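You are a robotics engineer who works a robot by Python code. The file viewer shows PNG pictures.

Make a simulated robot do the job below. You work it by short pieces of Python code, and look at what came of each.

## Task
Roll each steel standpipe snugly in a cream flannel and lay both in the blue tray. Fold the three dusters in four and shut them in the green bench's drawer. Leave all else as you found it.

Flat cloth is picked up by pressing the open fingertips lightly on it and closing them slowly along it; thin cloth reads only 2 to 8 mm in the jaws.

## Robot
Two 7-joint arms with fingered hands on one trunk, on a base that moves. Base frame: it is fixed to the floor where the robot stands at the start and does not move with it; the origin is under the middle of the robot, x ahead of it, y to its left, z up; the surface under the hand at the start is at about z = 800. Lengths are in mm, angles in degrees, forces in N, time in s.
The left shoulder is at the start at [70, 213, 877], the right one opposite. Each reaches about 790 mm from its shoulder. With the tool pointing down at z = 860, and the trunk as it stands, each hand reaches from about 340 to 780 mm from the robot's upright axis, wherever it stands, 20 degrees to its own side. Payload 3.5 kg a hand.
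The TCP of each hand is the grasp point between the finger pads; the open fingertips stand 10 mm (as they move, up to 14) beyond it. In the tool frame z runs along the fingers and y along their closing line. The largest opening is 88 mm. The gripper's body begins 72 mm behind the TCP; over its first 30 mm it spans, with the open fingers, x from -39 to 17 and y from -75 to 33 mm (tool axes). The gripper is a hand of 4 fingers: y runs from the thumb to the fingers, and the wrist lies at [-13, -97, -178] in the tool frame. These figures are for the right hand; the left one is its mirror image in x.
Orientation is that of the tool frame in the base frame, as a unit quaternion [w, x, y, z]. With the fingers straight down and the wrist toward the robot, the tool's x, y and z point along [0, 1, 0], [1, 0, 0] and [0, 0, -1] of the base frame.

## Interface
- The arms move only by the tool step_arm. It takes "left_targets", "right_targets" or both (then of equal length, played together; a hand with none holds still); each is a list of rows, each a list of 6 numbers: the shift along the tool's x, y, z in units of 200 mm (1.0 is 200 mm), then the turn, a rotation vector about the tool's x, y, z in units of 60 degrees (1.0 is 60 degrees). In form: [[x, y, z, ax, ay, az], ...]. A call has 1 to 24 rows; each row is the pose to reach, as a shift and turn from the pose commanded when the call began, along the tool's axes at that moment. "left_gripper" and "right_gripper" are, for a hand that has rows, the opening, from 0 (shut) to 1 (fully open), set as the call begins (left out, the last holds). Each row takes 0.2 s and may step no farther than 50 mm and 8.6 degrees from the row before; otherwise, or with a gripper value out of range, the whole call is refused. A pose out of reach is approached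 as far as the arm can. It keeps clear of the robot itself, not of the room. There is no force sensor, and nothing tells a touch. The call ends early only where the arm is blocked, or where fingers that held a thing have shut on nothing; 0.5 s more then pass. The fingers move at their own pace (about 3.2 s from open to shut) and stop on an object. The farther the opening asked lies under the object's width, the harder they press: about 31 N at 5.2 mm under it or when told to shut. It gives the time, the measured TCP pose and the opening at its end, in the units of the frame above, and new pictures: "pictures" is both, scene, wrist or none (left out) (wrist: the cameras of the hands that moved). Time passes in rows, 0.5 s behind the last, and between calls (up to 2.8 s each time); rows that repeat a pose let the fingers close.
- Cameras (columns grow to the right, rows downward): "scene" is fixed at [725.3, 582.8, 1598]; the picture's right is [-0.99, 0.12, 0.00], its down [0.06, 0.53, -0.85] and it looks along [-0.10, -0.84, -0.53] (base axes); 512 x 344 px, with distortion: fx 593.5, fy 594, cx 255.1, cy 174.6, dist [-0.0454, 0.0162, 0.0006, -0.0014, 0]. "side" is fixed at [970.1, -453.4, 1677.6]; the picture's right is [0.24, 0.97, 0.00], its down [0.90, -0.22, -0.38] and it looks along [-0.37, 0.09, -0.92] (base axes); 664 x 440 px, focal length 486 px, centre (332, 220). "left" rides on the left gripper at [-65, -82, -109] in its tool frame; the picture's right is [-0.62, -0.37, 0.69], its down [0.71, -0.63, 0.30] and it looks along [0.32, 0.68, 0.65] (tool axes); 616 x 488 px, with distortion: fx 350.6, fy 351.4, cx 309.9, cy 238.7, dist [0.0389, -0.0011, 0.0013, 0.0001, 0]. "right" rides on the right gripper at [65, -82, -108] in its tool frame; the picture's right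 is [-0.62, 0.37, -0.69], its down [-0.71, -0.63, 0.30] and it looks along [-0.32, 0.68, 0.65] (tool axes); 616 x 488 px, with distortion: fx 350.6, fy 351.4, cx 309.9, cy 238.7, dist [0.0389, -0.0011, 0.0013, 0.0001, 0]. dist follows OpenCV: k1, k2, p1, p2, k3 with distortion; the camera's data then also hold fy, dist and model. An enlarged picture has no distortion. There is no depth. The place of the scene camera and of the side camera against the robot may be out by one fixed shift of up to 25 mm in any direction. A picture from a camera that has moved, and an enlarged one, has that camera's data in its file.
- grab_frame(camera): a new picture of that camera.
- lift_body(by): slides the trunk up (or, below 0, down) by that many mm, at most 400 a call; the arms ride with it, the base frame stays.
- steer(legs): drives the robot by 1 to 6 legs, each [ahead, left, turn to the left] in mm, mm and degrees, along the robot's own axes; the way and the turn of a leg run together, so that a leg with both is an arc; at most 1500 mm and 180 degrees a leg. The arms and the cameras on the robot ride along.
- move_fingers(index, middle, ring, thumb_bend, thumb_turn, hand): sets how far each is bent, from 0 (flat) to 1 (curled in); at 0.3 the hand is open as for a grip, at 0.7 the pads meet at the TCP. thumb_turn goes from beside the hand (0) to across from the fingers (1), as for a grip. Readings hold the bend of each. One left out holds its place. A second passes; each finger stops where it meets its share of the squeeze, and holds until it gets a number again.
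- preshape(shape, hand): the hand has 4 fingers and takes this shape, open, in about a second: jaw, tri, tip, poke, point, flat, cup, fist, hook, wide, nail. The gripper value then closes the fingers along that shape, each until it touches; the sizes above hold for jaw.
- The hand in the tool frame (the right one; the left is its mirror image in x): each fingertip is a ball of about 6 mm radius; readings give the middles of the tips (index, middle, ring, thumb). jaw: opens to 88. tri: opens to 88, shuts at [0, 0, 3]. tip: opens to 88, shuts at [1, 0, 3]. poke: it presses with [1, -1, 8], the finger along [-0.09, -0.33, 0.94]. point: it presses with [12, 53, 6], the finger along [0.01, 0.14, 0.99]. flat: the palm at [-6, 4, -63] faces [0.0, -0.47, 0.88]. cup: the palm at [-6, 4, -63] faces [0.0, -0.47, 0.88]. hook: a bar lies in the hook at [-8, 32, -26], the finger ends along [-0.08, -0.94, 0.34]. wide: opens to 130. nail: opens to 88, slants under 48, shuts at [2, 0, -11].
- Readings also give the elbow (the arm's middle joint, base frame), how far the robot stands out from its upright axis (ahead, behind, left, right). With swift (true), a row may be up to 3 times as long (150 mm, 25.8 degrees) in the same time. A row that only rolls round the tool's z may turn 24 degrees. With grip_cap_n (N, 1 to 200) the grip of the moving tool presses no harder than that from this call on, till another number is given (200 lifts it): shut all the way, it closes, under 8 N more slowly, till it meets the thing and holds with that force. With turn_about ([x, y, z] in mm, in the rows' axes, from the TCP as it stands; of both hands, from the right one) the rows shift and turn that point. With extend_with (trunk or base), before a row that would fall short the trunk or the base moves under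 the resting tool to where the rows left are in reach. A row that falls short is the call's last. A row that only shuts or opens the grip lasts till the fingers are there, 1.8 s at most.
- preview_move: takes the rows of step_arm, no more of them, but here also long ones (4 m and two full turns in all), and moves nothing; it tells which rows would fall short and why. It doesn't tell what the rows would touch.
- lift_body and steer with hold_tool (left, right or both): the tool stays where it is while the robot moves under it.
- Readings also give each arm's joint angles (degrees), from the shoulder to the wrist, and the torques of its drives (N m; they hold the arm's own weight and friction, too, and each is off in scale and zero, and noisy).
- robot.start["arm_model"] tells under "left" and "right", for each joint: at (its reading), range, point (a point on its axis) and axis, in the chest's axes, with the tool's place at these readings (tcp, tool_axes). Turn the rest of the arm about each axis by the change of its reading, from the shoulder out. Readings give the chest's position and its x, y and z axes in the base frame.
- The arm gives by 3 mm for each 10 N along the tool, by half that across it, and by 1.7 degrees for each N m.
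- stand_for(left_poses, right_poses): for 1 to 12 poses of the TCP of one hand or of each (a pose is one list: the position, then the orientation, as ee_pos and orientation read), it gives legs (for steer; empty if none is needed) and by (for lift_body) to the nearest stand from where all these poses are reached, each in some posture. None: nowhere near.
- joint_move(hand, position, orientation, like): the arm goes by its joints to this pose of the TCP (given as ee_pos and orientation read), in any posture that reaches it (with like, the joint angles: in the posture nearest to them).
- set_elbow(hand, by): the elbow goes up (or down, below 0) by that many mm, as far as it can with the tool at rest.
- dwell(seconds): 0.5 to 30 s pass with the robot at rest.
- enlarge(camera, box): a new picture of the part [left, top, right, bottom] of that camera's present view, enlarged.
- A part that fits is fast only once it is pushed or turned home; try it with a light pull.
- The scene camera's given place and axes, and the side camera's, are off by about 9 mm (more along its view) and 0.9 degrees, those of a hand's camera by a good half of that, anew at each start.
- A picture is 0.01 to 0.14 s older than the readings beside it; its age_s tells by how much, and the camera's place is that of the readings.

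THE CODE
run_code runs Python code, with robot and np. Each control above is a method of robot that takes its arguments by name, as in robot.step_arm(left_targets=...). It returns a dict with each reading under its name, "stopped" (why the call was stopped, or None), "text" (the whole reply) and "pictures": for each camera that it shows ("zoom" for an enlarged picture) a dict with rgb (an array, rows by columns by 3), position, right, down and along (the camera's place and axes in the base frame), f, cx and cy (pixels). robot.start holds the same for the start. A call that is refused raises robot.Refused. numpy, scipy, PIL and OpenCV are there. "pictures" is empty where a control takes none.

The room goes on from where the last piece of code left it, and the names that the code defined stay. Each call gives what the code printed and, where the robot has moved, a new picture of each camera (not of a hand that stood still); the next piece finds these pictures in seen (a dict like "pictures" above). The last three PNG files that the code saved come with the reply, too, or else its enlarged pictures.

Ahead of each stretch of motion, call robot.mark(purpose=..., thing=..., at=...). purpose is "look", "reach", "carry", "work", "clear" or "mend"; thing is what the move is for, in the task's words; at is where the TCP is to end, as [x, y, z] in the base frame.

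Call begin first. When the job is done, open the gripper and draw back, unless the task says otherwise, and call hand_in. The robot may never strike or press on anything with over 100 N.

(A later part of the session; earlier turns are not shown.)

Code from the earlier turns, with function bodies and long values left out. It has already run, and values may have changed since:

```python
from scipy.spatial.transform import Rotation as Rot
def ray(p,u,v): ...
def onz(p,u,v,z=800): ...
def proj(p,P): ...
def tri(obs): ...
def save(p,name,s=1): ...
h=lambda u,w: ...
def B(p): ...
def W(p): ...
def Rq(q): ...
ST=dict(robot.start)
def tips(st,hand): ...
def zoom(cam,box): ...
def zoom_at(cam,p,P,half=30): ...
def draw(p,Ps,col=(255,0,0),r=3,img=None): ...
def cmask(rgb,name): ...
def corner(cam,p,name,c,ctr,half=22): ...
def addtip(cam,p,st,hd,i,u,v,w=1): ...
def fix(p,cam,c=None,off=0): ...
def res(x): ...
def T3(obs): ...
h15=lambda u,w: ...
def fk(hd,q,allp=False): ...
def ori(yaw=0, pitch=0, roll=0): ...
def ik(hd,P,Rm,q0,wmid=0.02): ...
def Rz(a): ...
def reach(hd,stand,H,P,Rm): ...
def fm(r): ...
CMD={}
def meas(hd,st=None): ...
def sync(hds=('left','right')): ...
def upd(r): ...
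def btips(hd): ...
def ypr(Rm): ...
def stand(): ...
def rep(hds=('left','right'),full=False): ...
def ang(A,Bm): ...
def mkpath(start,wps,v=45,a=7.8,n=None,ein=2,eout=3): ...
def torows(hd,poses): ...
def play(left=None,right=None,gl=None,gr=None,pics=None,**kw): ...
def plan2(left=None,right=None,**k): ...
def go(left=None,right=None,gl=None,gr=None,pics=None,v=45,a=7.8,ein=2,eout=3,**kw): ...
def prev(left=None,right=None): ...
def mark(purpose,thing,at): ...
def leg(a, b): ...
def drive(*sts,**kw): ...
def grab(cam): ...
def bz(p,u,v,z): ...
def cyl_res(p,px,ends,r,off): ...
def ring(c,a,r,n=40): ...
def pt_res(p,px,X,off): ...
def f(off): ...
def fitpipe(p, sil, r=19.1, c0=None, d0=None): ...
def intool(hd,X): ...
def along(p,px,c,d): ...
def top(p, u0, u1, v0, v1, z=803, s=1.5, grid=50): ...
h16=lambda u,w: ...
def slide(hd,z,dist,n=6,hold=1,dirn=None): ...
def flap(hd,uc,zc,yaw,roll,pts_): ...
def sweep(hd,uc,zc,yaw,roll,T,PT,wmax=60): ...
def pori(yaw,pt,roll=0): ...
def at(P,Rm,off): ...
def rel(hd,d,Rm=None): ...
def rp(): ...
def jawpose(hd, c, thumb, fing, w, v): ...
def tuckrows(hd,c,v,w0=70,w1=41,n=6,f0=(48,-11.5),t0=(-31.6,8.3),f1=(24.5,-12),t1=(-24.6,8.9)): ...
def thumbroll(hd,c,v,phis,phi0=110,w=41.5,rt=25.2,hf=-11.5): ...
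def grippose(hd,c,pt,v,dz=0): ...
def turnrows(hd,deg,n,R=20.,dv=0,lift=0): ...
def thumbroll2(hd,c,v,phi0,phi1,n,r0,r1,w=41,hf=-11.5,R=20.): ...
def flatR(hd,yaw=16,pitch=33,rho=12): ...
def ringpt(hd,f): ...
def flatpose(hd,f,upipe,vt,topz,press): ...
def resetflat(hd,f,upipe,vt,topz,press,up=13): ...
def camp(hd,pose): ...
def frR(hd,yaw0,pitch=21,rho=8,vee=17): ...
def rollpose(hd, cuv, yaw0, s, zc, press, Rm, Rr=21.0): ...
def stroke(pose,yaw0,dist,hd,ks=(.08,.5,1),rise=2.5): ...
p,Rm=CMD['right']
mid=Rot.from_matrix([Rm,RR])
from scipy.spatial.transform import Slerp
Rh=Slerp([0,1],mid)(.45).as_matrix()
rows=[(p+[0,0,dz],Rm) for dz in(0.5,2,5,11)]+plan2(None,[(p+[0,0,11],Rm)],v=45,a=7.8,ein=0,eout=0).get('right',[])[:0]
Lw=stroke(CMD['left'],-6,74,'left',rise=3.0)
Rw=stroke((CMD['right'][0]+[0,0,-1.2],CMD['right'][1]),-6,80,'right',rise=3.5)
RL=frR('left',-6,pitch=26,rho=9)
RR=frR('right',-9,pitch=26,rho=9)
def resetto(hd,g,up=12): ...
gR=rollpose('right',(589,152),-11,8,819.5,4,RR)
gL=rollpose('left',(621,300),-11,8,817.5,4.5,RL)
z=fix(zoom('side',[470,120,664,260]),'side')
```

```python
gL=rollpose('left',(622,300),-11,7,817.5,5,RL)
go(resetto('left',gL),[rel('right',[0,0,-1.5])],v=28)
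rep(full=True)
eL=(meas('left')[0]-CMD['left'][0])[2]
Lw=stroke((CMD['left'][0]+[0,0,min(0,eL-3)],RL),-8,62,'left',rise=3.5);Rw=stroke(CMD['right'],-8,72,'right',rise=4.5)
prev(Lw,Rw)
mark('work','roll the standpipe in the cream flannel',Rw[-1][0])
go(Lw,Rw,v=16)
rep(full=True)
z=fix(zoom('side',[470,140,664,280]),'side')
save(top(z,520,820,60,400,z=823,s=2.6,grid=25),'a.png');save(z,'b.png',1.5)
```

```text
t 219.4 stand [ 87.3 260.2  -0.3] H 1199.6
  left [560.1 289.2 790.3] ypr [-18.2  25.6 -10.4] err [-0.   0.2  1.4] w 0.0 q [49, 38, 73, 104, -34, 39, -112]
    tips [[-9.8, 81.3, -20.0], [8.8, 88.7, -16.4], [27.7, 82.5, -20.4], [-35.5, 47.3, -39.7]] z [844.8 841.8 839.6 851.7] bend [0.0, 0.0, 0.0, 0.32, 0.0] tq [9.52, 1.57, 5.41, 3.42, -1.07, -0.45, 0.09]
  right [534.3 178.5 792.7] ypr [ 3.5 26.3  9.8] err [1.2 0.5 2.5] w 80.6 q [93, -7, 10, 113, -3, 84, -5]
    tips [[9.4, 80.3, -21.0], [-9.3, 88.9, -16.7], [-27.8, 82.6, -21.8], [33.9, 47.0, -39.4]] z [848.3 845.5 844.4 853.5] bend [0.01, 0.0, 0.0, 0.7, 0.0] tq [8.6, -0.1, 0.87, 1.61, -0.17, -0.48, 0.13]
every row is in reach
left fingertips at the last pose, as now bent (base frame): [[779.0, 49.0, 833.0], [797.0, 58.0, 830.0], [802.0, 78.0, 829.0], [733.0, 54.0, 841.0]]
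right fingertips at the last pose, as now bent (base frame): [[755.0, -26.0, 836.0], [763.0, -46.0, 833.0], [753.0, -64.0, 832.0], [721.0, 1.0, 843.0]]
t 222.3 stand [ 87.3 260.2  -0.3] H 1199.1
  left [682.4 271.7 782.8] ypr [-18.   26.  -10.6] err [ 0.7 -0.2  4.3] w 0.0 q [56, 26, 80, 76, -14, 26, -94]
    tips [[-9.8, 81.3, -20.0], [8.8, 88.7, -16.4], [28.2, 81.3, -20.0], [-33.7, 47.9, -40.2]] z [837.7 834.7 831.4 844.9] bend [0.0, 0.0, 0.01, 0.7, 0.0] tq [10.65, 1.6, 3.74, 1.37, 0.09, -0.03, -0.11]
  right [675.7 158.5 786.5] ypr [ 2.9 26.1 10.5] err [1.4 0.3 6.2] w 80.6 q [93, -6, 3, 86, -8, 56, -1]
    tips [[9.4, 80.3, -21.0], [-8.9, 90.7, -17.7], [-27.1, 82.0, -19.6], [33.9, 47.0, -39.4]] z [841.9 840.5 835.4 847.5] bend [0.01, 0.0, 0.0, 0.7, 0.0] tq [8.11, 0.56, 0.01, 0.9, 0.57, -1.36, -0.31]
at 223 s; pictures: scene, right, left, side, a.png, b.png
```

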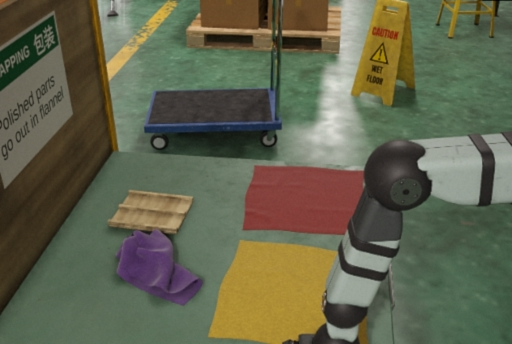

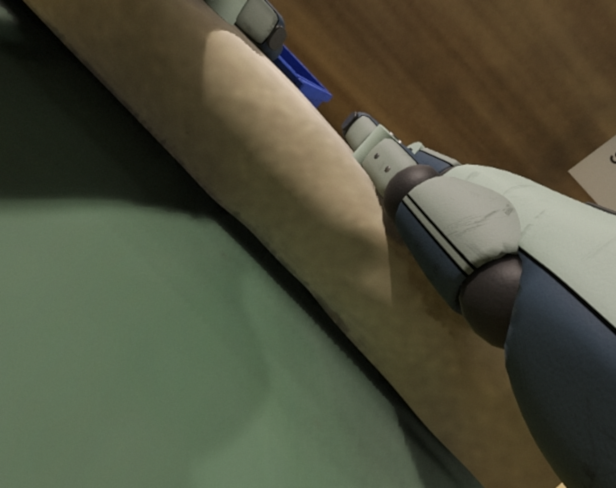

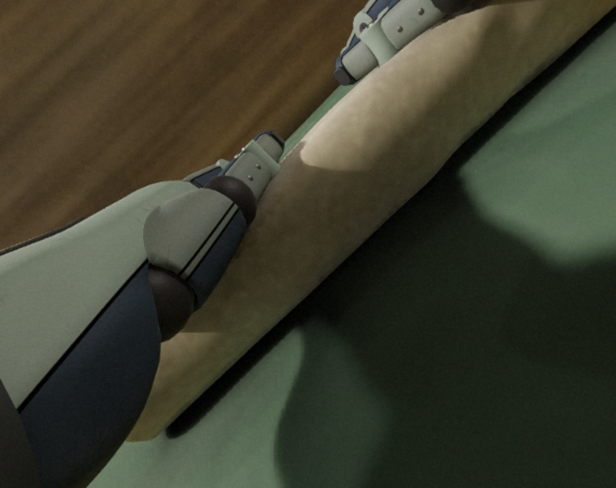

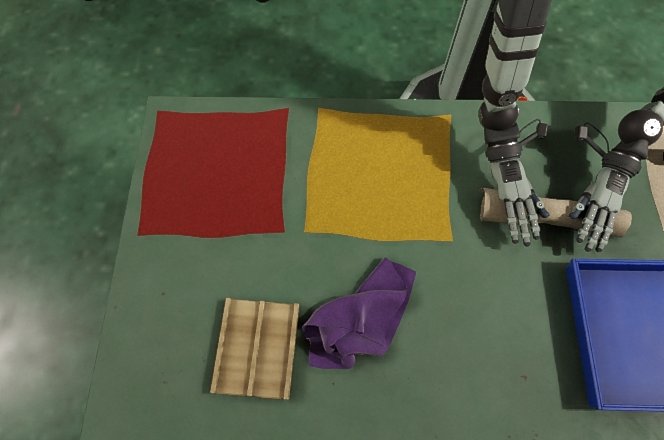

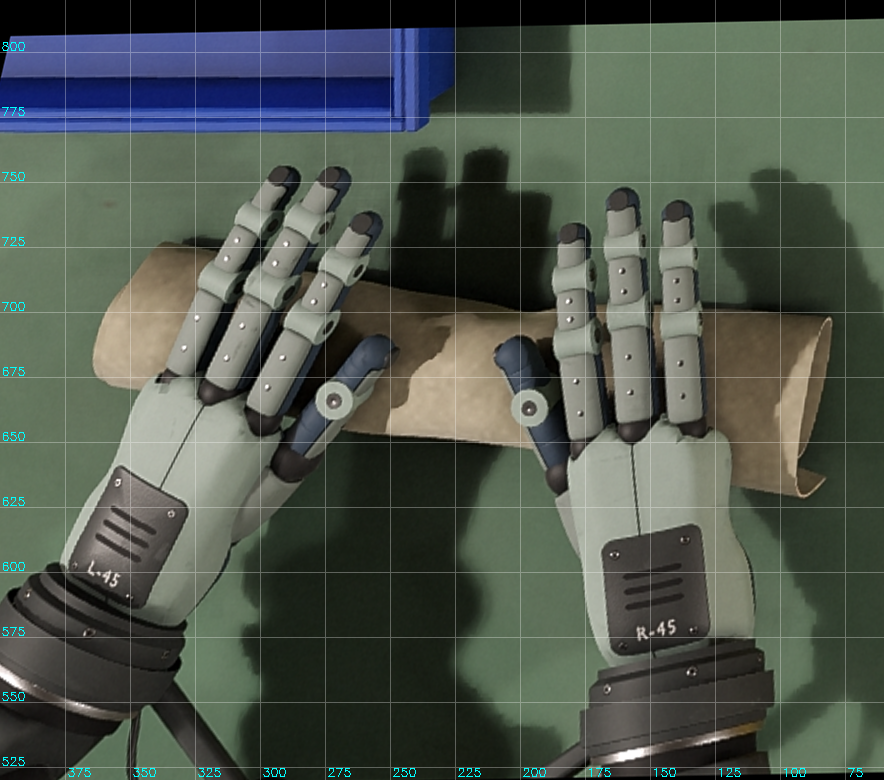

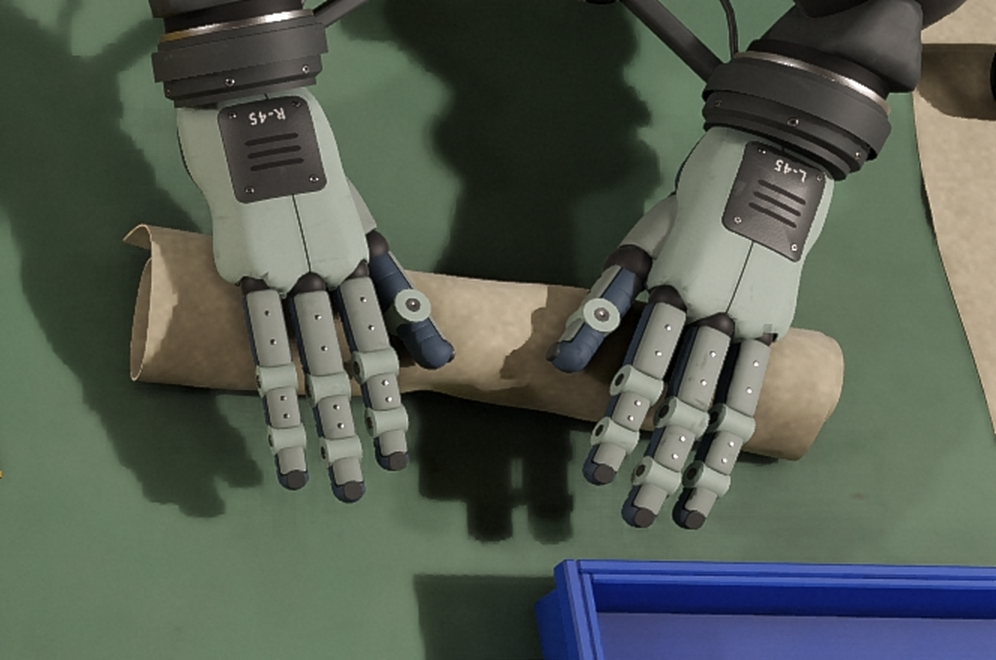

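```python
for H in (1199,1150,1100,1050):
  for st in [(87,563,0),(120,563,0)]:
    for pt in(10,18):
        g=grippose('right',(868,826),pt,421);q,e,m=reach('right',st,H,*g);print(H,st,pt,q.round(0),round(e,2),round(m,1))
z=fix(zoom('side',[540,240,664,420]),'side')
save(top(z,740,1060,200,560,z=806,s=2.2,grid=25),'a.png');save(z,'b.png',1.5)
```

```text
1199 (87, 563, 0) 10 [ 74.  -2.  11.  11.   0. -13.  -6.] 30.55 9.2
1199 (87, 563, 0) 18 [ 72.  -1.  19.  11.   0.  -5. -15.] 20.21 9.2
1199 (120, 563, 0) 10 [ 74.  -2.  12.  11.   0. -16.  -7.] 2.96 9.4
1199 (120, 563, 0) 18 [ 81.   2.  18.  31.  -0.   3. -15.] 0.03 24.8
1150 (87, 563, 0) 10 [ 79.  -2.  10.  11.   0. -19.  -5.] 16.58 9.2
1150 (87, 563, 0) 18 [ 77.  -2.  15.  11.   0. -11. -11.] 4.21 9.3
1150 (120, 563, 0) 10 [ 88.   5.  34.  34.  12.  -8. -28.] 0.03 28.0
1150 (120, 563, 0) 18 [ 91.   7.  28.  46.   4.   7. -23.] 0.0 30.2
1100 (87, 563, 0) 10 [ 84.  -2.   9.  11.   0. -25.  -3.] 6.34 9.3
1100 (87, 563, 0) 18 [ 89.   5.  35.  30.  10.  -5. -30.] 0.01 27.7
1100 (120, 563, 0) 10 [ 97.   8.  35.  43.  16.  -7. -28.] 0.0 30.8
1100 (120, 563, 0) 18 [ 99.  10.  30.  54.   8.   7. -24.] 0.02 32.6
1050 (87, 563, 0) 10 [ 91.  -2.   8.  14.   0. -30.  -3.] 0.16 12.1
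1050 (87, 563, 0) 18 [ 97.   7.  38.  38.  14.  -5. -31.] 0.0 30.4
1050 (120, 563, 0) 10 [103.  10.  40.  47.  21.  -8. -31.] 0.01 33.1
1050 (120, 563, 0) 18 [105.  14.  39.  58.  15.   6. -31.] 0.0 36.8
at 223 s; pictures: a.png, b.png
```

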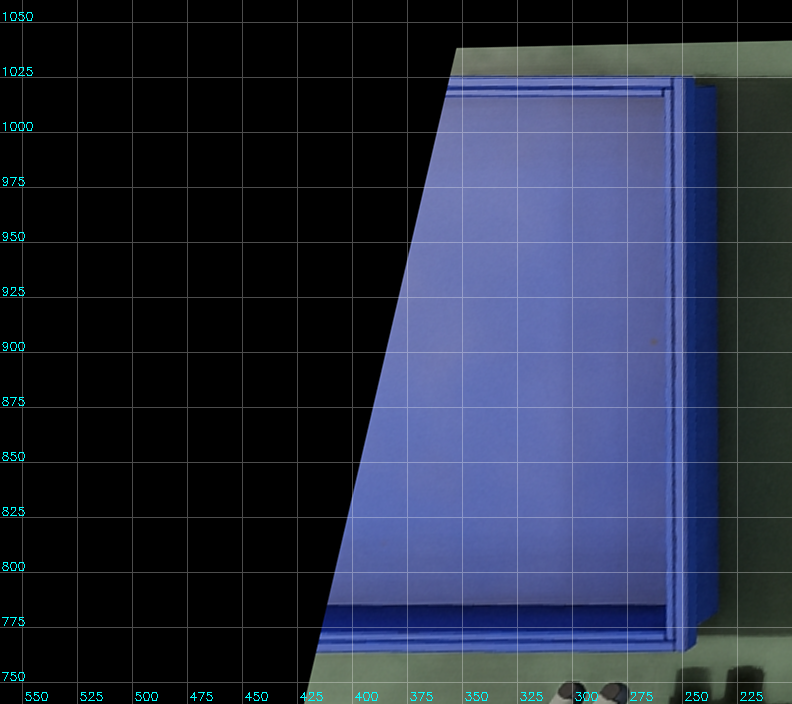

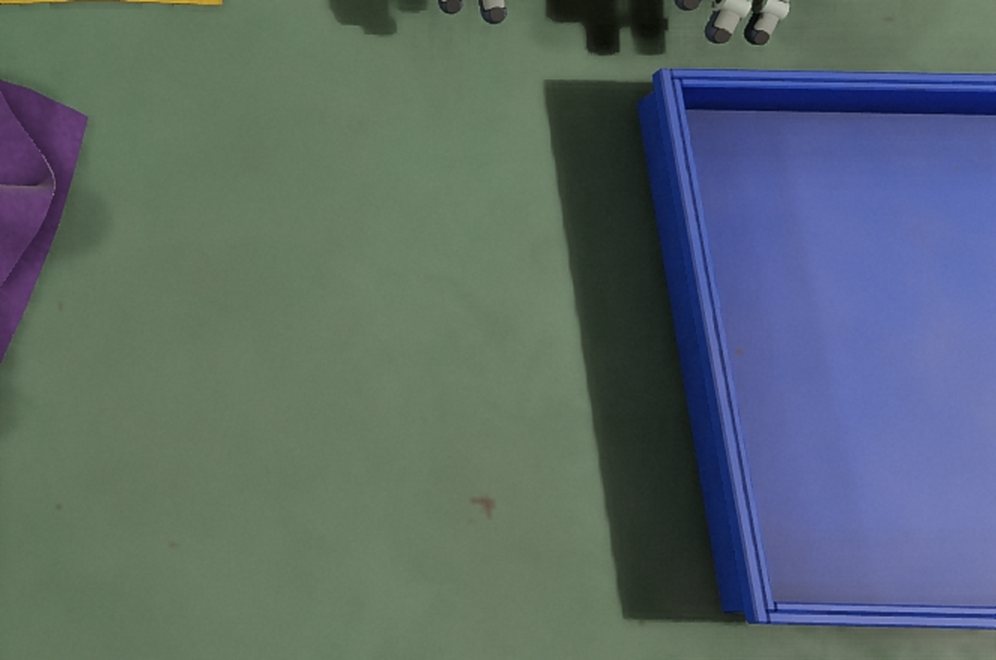

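```python
def gp(hd,C,pt,yaw=0):
    sg=1 if hd=='right' else -1
    Rm=Rz(yaw)@pori(3*sg-0.5,pt,7*sg);return np.array(C,float)-Rm@np.array([-4*sg,0,3.3]),Rm
g=gp('right',(674,221,823),2,-8)
mark('reach','the standpipe rolled in the cream flannel',g[0])
pl=meas('left')[0];pr=meas('right')[0]
RLh=ori(-8,15,-5)
go([(pl+[0,0,14],CMD['left'][1]),(pl+[-25,25,55],CMD['left'][1]),(np.array([590,400,920.]),RLh)],
   [(pr+[0,0,14],CMD['right'][1]),(pr+[-2,10,50],CMD['right'][1]),(g[0]+[0,0,68],g[1])],v=35)
upd(robot.preshape(shape='jaw',hand='right'));upd(robot.preshape(shape='jaw',hand='left'))
rep()
z=fix(zoom('side',[470,150,664,270]),'side')
save(top(z,580,780,60,400,z=823,s=2.8,grid=25),'a.png');save(z,'b.png',1.5)
```

```text
t 227.4 stand [ 87.3 260.2  -0.3] H 1198.6
  left [590.1 400.6 919.7] ypr [-7.9 14.6 -5.3] err [ 0.1  0.6 -0.3] w 84.0 q [71, 56, 94, 124, 38, 52, -58]
  right [674.6 223.8 895.7] ypr [-5.4  1.9  6.7] err [ 0.4 -0.8  0.9] w 82.8 q [116, -7, 28, 89, 28, 13, 14]
at 227 s; pictures: scene, right, left, side, a.png, b.png
```

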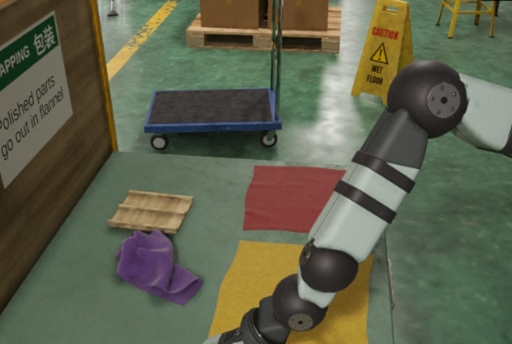

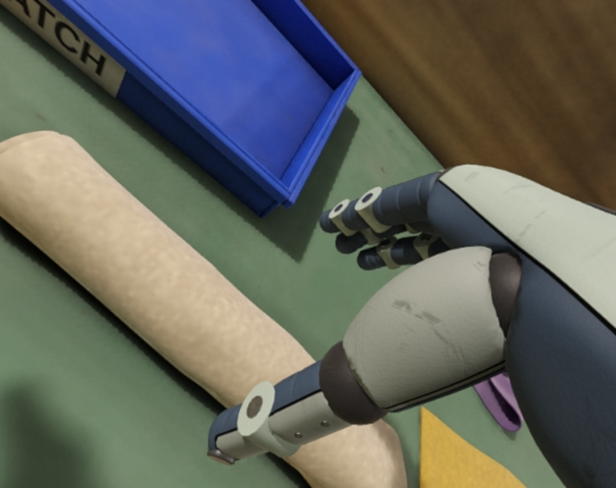

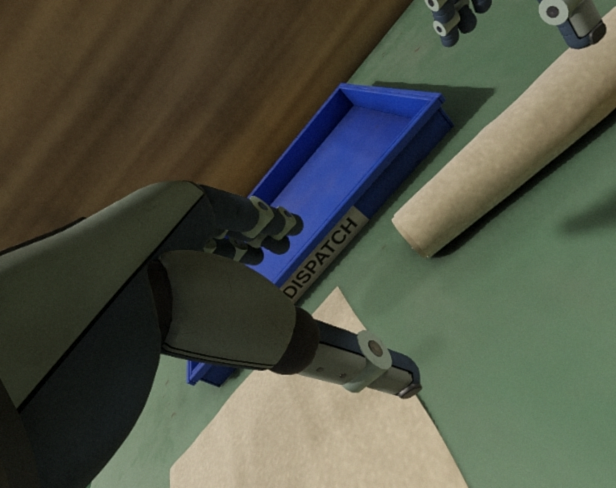

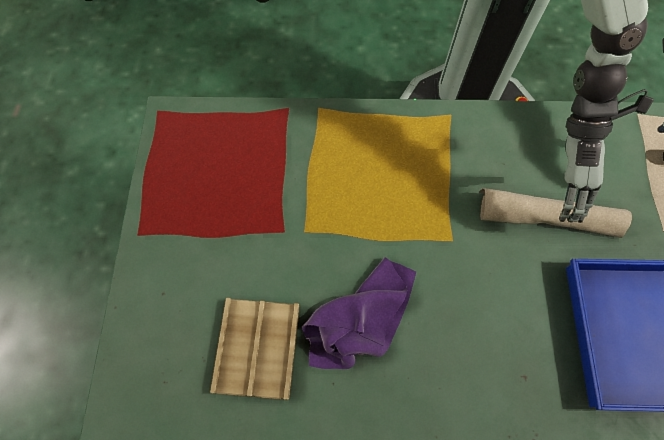

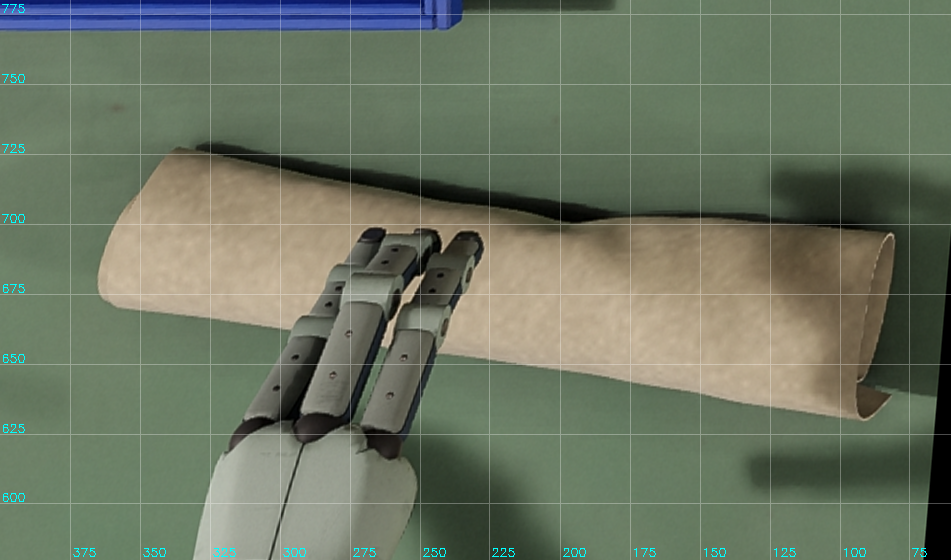

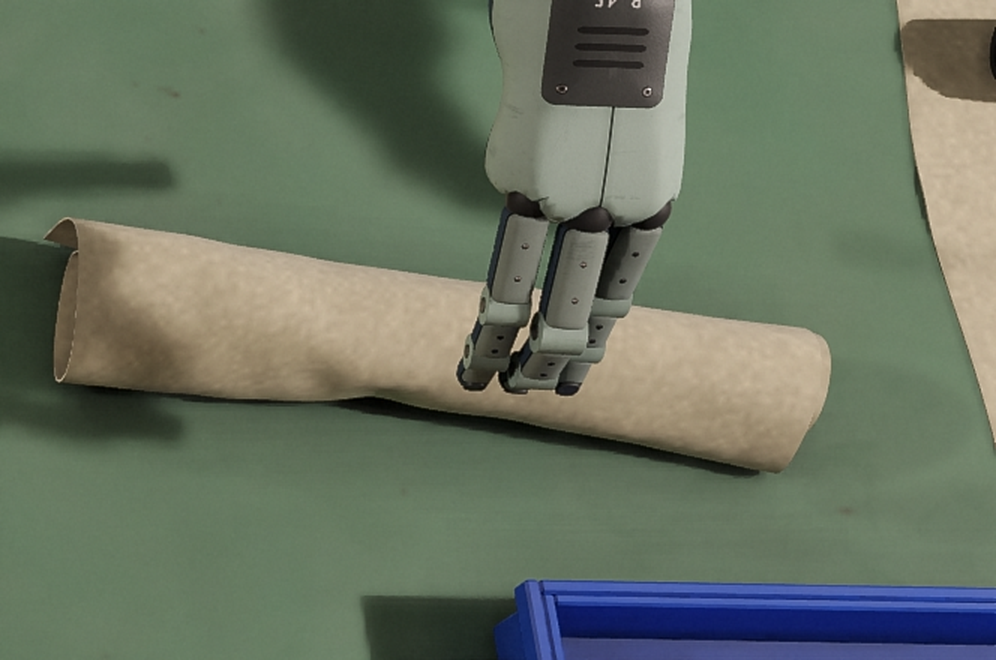

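```python
g=gp('right',(676.5,220,823),2,-8.5)
go(None,[(g[0]+[0,0,20],g[1]),g],gr=68,v=18)
play(None,[g]*2,gr=26,grip_cap_n=17)
rep(['right'],True);print(btips('right'))
if 35<ST['right_width']<50:
    mark('carry','the standpipe rolled in the cream flannel',g[0]+[0,0,90])
    g2=gp('right',(676,220,915),8,-2)
    go(None,[(g[0]+[0,0,20],g[1]),g2],v=22);rep(['right'],True)
z=zoom('side',[470,130,664,270]);save(z,'b.png',1.5)
```

```text
t 231.3 stand [ 87.3 260.2  -0.3] H 1198.6
  right [676.8 223.4 827.3] ypr [-6.1  1.9  7. ] err [ 0.  -0.2  0.5] w 31.5 q [104, -9, 25, 81, 25, 17, 14]
    tips [[4.3, 22.4, 4.2], [-9.2, 21.5, 2.9], [-22.2, 20.3, 0.3], [1.4, -27.8, 3.2]] z [824.4 824.  825.  823.4] bend [0.55, 0.56, 0.58, 0.54, 0.99] tq [14.27, 1.46, 2.14, -3.03, -0.05, 0.41, 0.06]
[[699.7 225.8 824.4]
 [697.4 212.4 824. ]
 [694.7 199.4 825. ]
 [649.4 228.1 823.4]]
at 231 s; pictures: scene, right, side, b.png
```

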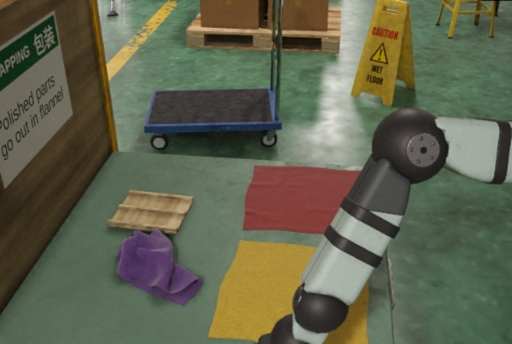

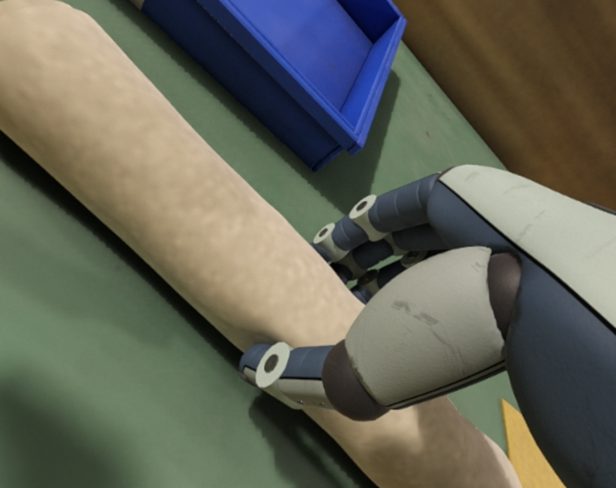

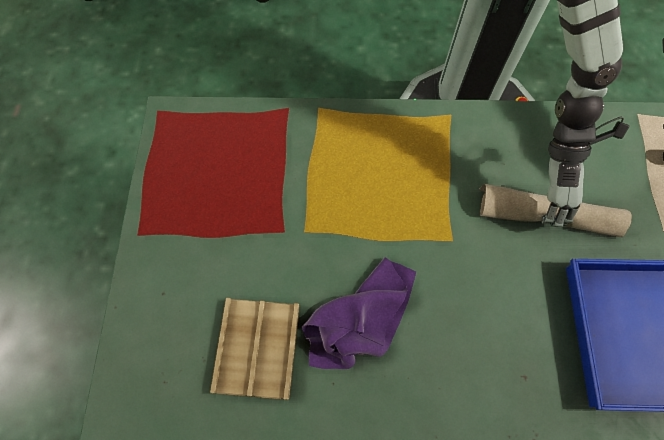

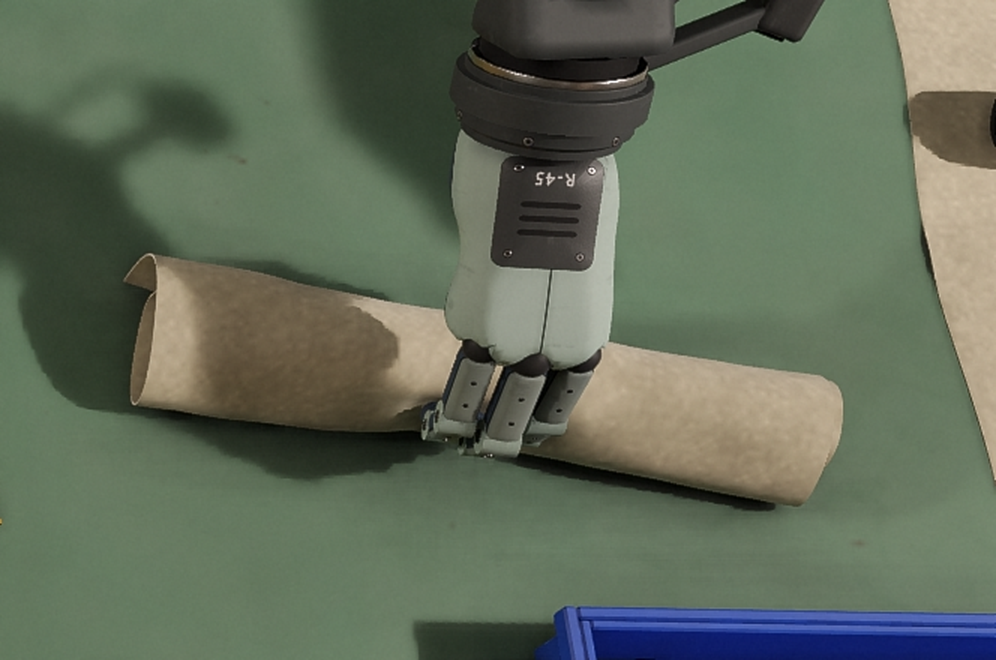

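```python
mark('carry','the standpipe rolled in the cream flannel',[955,421,830])
g2=gp('right',(672,215,915),10,0)
go(None,[(g[0]+[0,0,18],g[1]),g2],v=20);rep(['right'],True)
z=zoom('side',[470,120,664,260]);save(z,'b.png',1.5)
l=grab('left');save(l,'c.png',1.5)
```

```text
STOPPED: stopped in row 6 (right hand): the held thing left the tool; the commanded pose is now the measured one
time: 232.8
left_ee_pos: [672.5, 236.5, 920.3]
left_orientation: [0.131, 0.828, 0.544, 0.032]
left_width: 83.0
left_shape: jaw
left_bend: [0.3, 0.3, 0.3, 0.34, 0.97]
left_fingertips: [[-4.4, 48.6, 1.4], [9.2, 50.2, 3.8], [23.2, 51.2, 0.1], [-0.1, -50.2, 0.9]]
left_joint angles: [70.7, 56.0, 93.8, 124.1, 38.1, 51.5, -58.1]
left_joint torques: [10.7, 1.88, 7.06, 1.18, -1.09, 0.2, 0.04]
left_elbow: [505.0, 587.1, 1138.1]
right_ee_pos: [707.2, 40.7, 901.3]
right_orientation: [0.018, 0.784, 0.614, 0.092]
right_width: 26.0
right_shape: jaw
right_bend: [0.59, 0.59, 0.58, 0.6, 1.0]
right_fingertips: [[4.8, 19.2, 3.5], [-7.8, 18.7, 2.9], [-22.3, 18.9, -0.8], [0.1, -18.8, 2.5]]
right_joint angles: [11
t 232.8 stand [ 87.3 260.2  -0.3] H 1198.6
  right [673.3 220.  901.3] ypr [0.4 8.1 7.1] err [  2.1   1.4 -17.4] w 26.0 q [117, -6, 25, 95, 21, 23, 10]
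    tips [[4.8, 19.2, 3.5], [-7.8, 18.7, 2.9], [-22.3, 18.9, -0.8], [0.1, -18.8, 2.5]] z [901.2 900.1 902.  896.2] bend [0.59, 0.59, 0.58, 0.6, 1.0] tq [13.87, 2.16, 2.22, -2.94, -0.04, 0.64, 0.03]
at 233 s; pictures: scene, right, side, b.png, c.png
```

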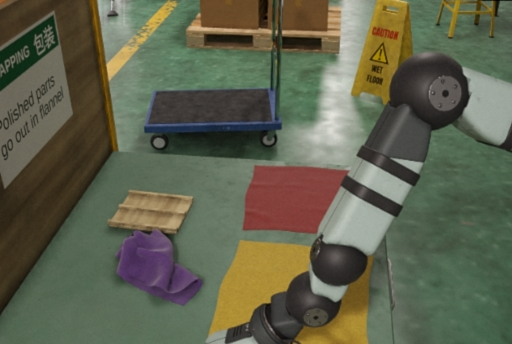

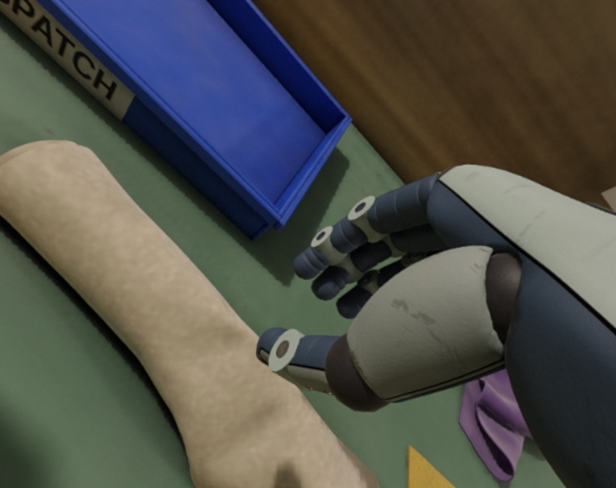

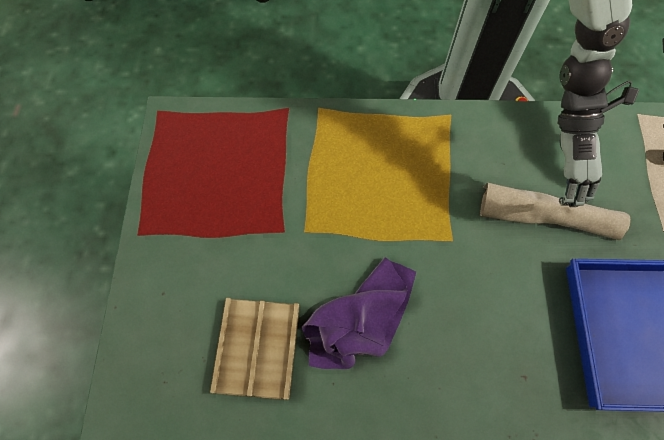

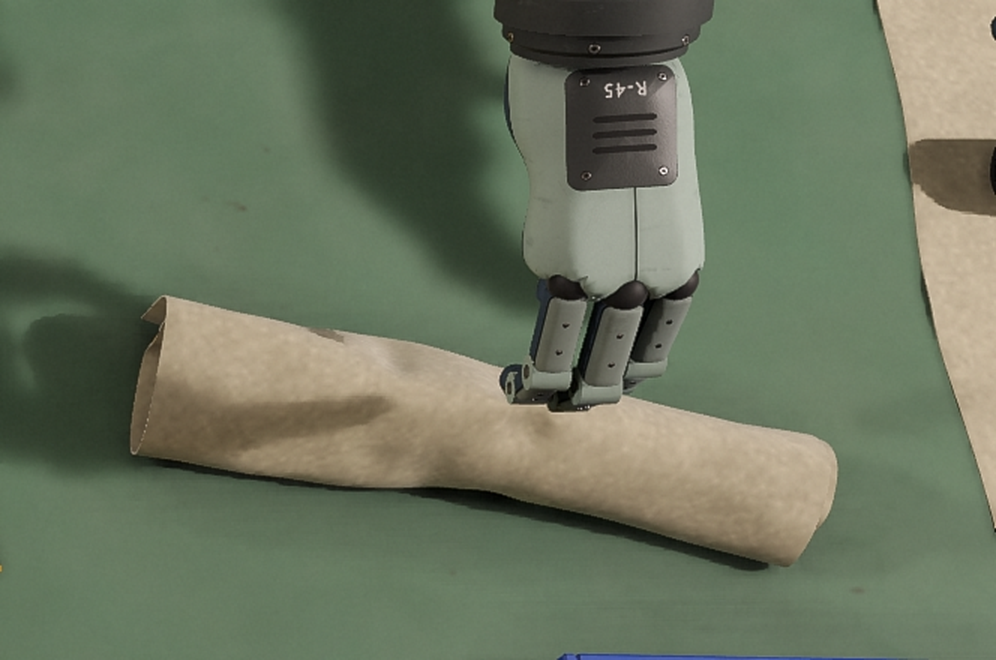

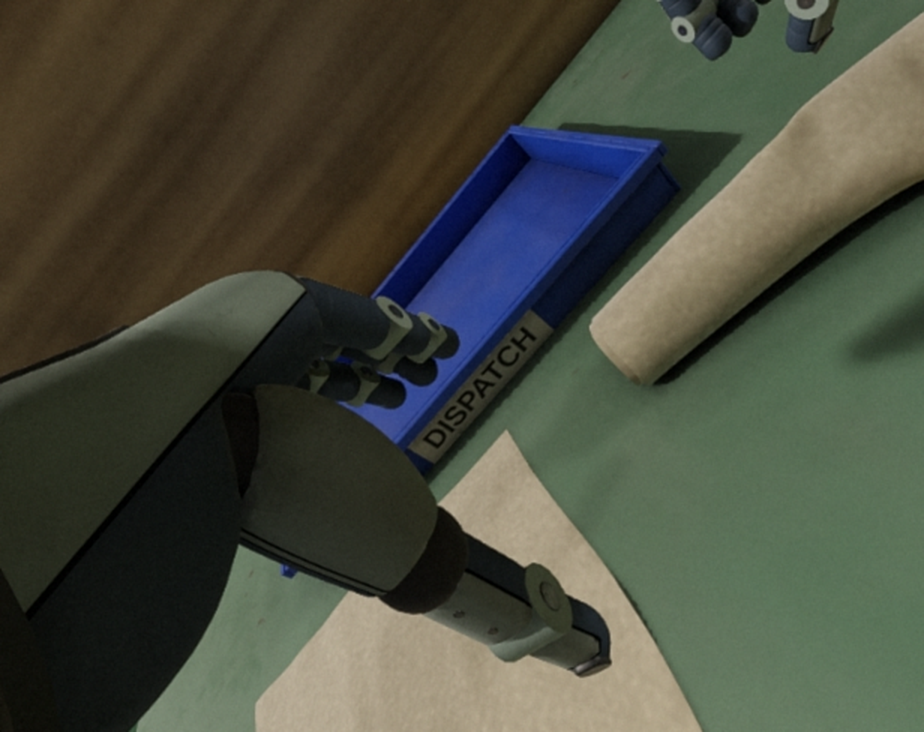

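```python
sync()
z=fix(zoom('side',[470,150,664,270]),'side')
save(top(z,580,780,60,400,z=823,s=2.8,grid=25),'a.png')
z=zoom('side',[470,170,540,230]);save(z,'b.png',1.3)
r=grab('right');l=grab('left')
save(np.vstack([top(r,580,780,60,400,z=823,s=2.4,grid=25),top(l,580,780,60,400,z=823,s=2.4,grid=25)]),'c.png')
```

```text
at 233 s; pictures: a.png, b.png, c.png
```

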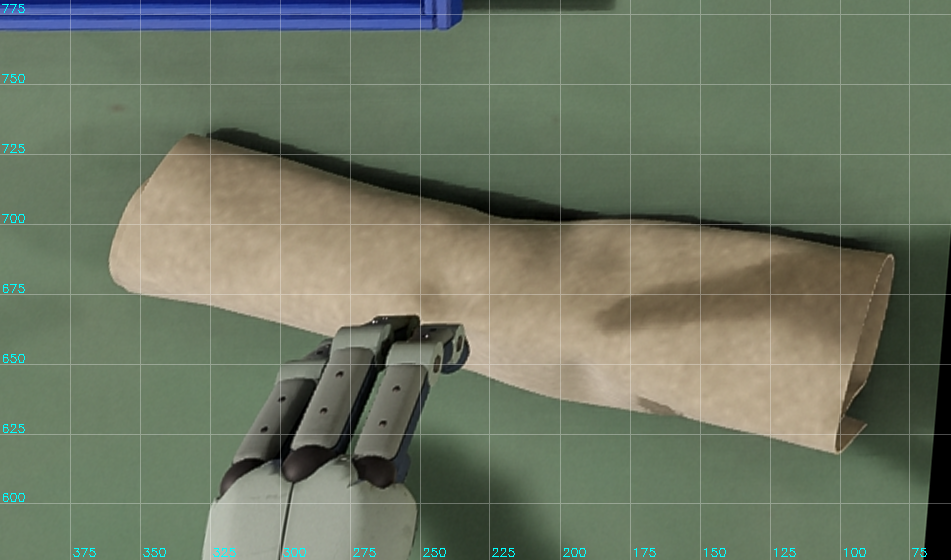

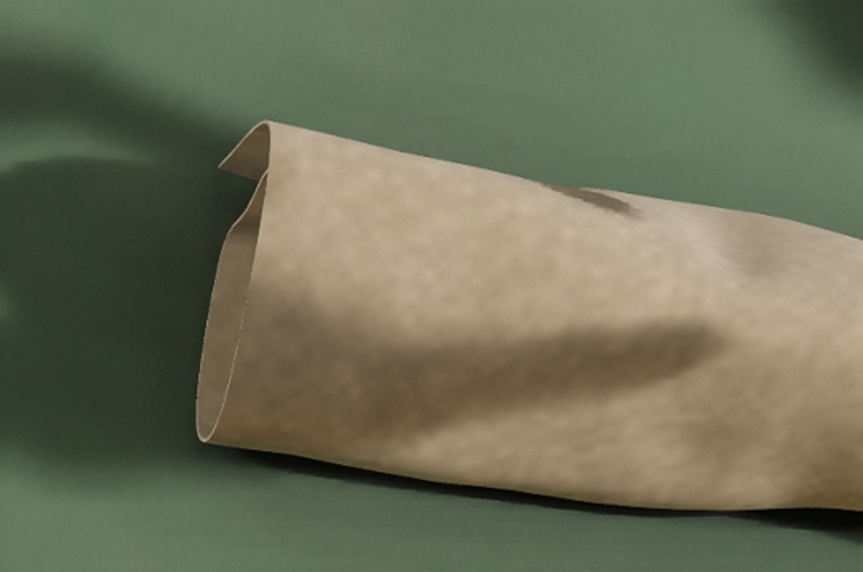

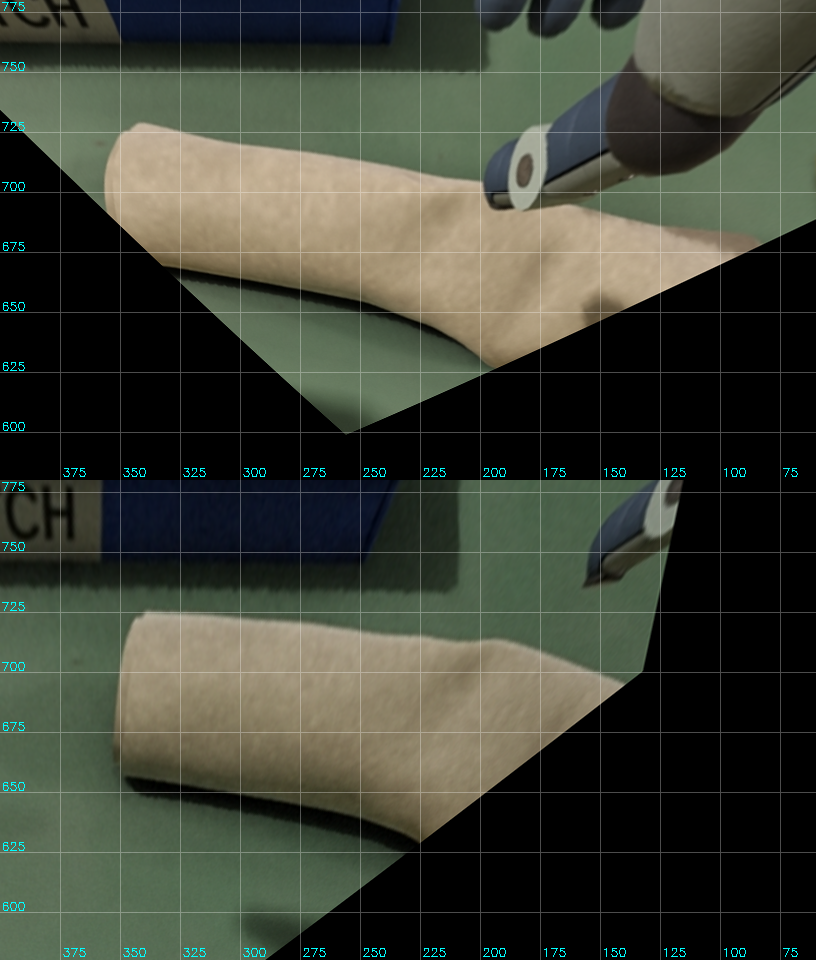

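```python
def gp2(hd,C,pt,yaw,half=66,roll=12):
    sg=1 if hd=='right' else -1
    Rm=Rz(yaw)@pori(4*sg,pt,roll*sg);c=np.array(C,float)+Rz(yaw)@np.array([0,-sg*half,0])
    return c-Rm@np.array([-4*sg,0,3.3]),Rm
C=np.array([675,218,812.5])
gR=gp2('right',C,-2,-12);gL=gp2('left',C+[0,0,-0.5],-2,-12)
print(gR[0],gL[0],camp('right',gR),camp('left',gL))
for hd,g in(('right',gR),('left',gL)):
    sg=1 if hd=='right' else -1
    print((g[0]+np.array([[5*sg,25,3],[-9*sg,25,3],[-23*sg,25,.3],[0,-25,3.3]])@g[1].T).round(1).tolist(),reach(hd,stand(),1199,*g))
Lw=[(gL[0]+[-6,10,70],gL[1]),(gL[0]+[0,0,42],gL[1]),gL];Rw=[(gR[0]+[0,0,74],gR[1]),(gR[0]+[0,0,42],gR[1]),gR]
prev(Lw,Rw)
mark('mend','the standpipe rolled in the cream flannel',gR[0])
go(Lw[:2],Rw[:2],gl=72,gr=82,v=22)
rep(full=True)
z=fix(zoom('side',[470,140,664,270]),'side')
save(top(z,560,780,60,400,z=823,s=2.8,grid=25),'a.png')
```

```text
[661.9 156.6 816.6] [688.  279.4 816.1] [590.5 207.9 938.6] [601.9 261.6 938.1]
[[687.3, 158.6, 813.8], [685.3, 145.1, 810.9], [683.3, 131.0, 810.6], [637.1, 160.8, 814.2]] (array([99.2, 13.9, 35.6, 86.4, 22.4, 21.4, -5.7]), np.float64(0.03667748169193908), np.float64(36.893384903107524))
[[710.4, 267.3, 813.3], [714.1, 280.4, 810.4], [718.0, 294.1, 810.1], [663.7, 285.7, 813.7]] (array([ 83. ,  14.8,  64.4,  67. ,  28.1,  10. , -48.6]), np.float64(0.000619271113131892), np.float64(37.82275027763368))
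every row is in reach
left fingertips at the last pose, as now bent (base frame): [[776.0, 65.0, 814.0], [784.0, 76.0, 809.0], [792.0, 88.0, 810.0], [694.0, 120.0, 817.0]]
right fingertips at the last pose, as now bent (base frame): [[700.0, -20.0, 814.0], [694.0, -33.0, 811.0], [689.0, -46.0, 811.0], [663.0, -10.0, 815.0]]
t 236.1 stand [ 87.3 260.2  -0.3] H 1199.3
  left [688.6 280.4 858.2] ypr [-15.9  -2.  -12.3] err [0.6 1.  0.1] w 70.5 q [74, 22, 93, 73, 45, 21, -63]
    tips [[-5.2, 42.2, 2.6], [9.5, 42.5, 3.2], [23.1, 42.1, -0.1], [0.6, -43.0, 2.6]] z [855.3 851.6 851.9 857. ] bend [0.37, 0.37, 0.37, 0.38, 0.98] tq [16.34, 0.22, 7.0, 1.42, -1.07, 0.0, 0.05]
  right [661.9 156.9 858.6] ypr [-8.1 -1.9 12.1] err [0.  0.3 0. ] w 79.6 q [113, 4, 21, 94, 16, 18, 10]
    tips [[5.3, 45.6, 3.1], [-9.0, 47.2, 2.8], [-23.0, 46.7, 0.7], [-0.2, -47.1, 2.3]] z [855.2 852.4 851.6 857.9] bend [0.33, 0.33, 0.33, 0.33, 0.98] tq [14.15, 0.52, 2.29, -2.86, -0.11, 0.49, 0.07]
at 236 s; pictures: scene, right, left, side, a.png
```

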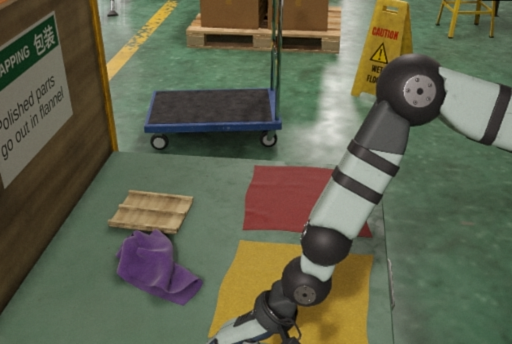

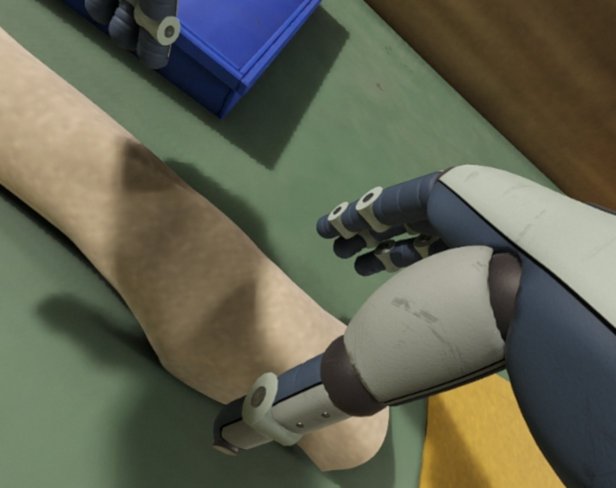

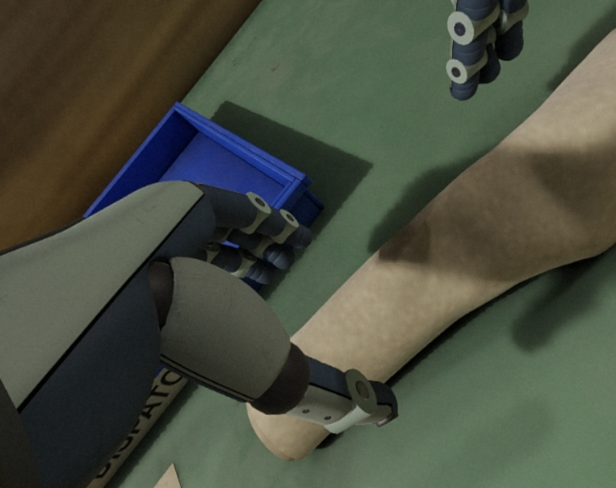

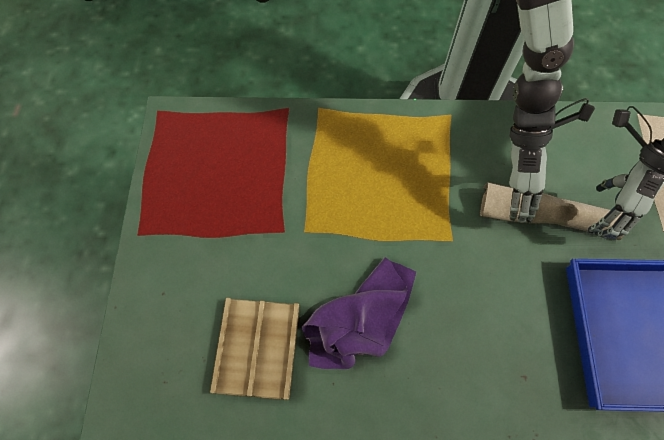

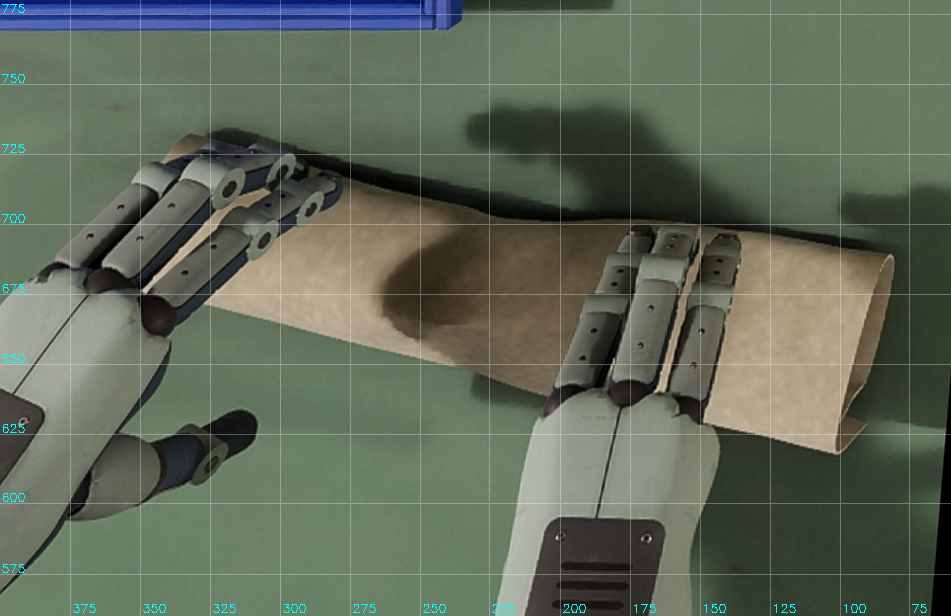

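```python
r=grab('right');l=grab('left')
tp=btips('right').copy();tp[:,2]-=42;tp2=tp.copy();tp2[:,2]=801
im=draw(r,W(tp),(255,0,0),8);im=draw(r,W(tp2),(0,255,0),4,im)
tl=btips('left').copy();tl[:,2]-=42;tl2=tl.copy();tl2[:,2]=801
im2=draw(l,W(tl),(255,0,0),8);im2=draw(l,W(tl2),(0,255,0),4,im2)
save(np.hstack([im2,im]),'b.png');print(tp,tl)
```

```text
[[707.8 156.2 813.2]
 [707.3 142.1 810.4]
 [704.8 128.2 809.6]
 [615.2 163.8 815.9]] [[727.6 263.4 813.3]
 [731.6 277.1 809.6]
 [735.1 290.6 809.9]
 [647.2 292.3 815. ]]
at 236 s; pictures: b.png
```

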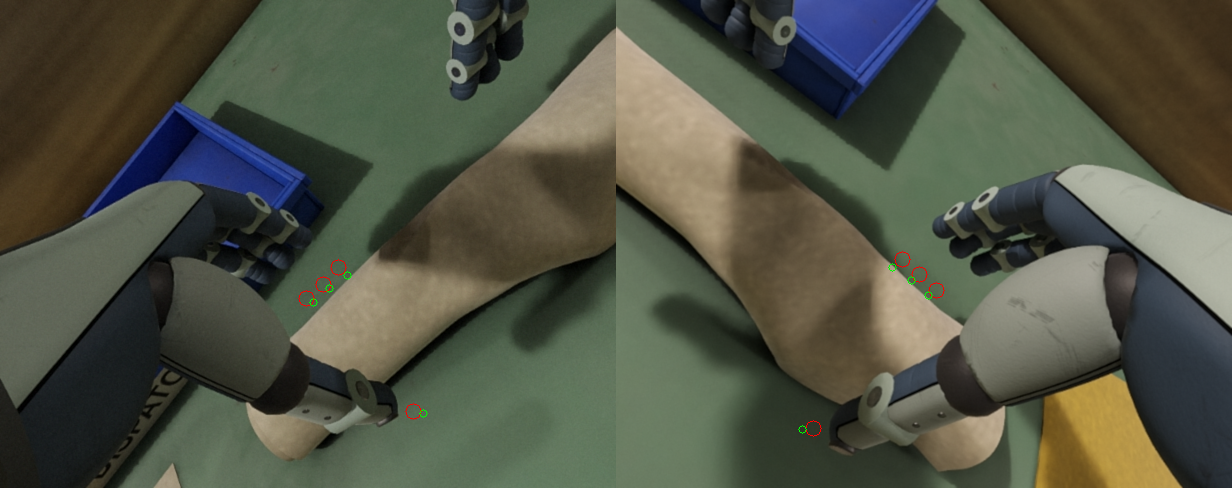

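```python
go([gL],[gR],v=14)
play([gL]*2,[gR]*2,gl=29,gr=29,grip_cap_n=11)
rep(full=True);print(btips('left'),btips('right'))
z=fix(zoom('side',[470,140,664,270]),'side')
save(top(z,560,780,60,400,z=823,s=2.8,grid=25),'a.png')
```

```text
t 240.4 stand [ 87.3 260.2  -0.3] H 1198.6
  left [688.7 279.6 816.7] ypr [-15.9  -2.  -12.3] err [0.8 0.2 0.6] w 33.6 q [70, 20, 91, 68, 39, 20, -67]
    tips [[-4.4, 23.1, 3.0], [9.2, 20.9, 3.0], [23.1, 19.3, 0.3], [-0.5, -24.5, 2.1]] z [813.9 811.1 810.8 815.6] bend [0.55, 0.57, 0.59, 0.53, 1.0] tq [16.97, -0.65, 7.63, 1.95, -1.42, -0.21, 0.12]
  right [662.1 156.2 816.3] ypr [-8.1 -2.  12.2] err [ 0.2 -0.4 -0.3] w 30.4 q [106, 2, 20, 89, 14, 20, 9]
    tips [[5.0, 22.8, 3.2], [-9.6, 19.6, 3.4], [-23.5, 17.9, 0.3], [-0.6, -19.4, 1.9]] z [813.4 810.3 810.4 815. ] bend [0.55, 0.58, 0.59, 0.57, 1.0] tq [14.92, 0.55, 2.65, -2.87, -0.56, 0.68, 0.0]
[[709.5 268.5 813.9]
 [710.9 281.9 811.1]
 [713.3 296.  810.8]
 [664.9 285.5 815.6]] [[685.3 158.5 813.4]
 [680.  144.9 810.3]
 [676.4 131.  810.4]
 [642.8 158.8 815. ]]
at 240 s; pictures: scene, right, left, side, a.png
```

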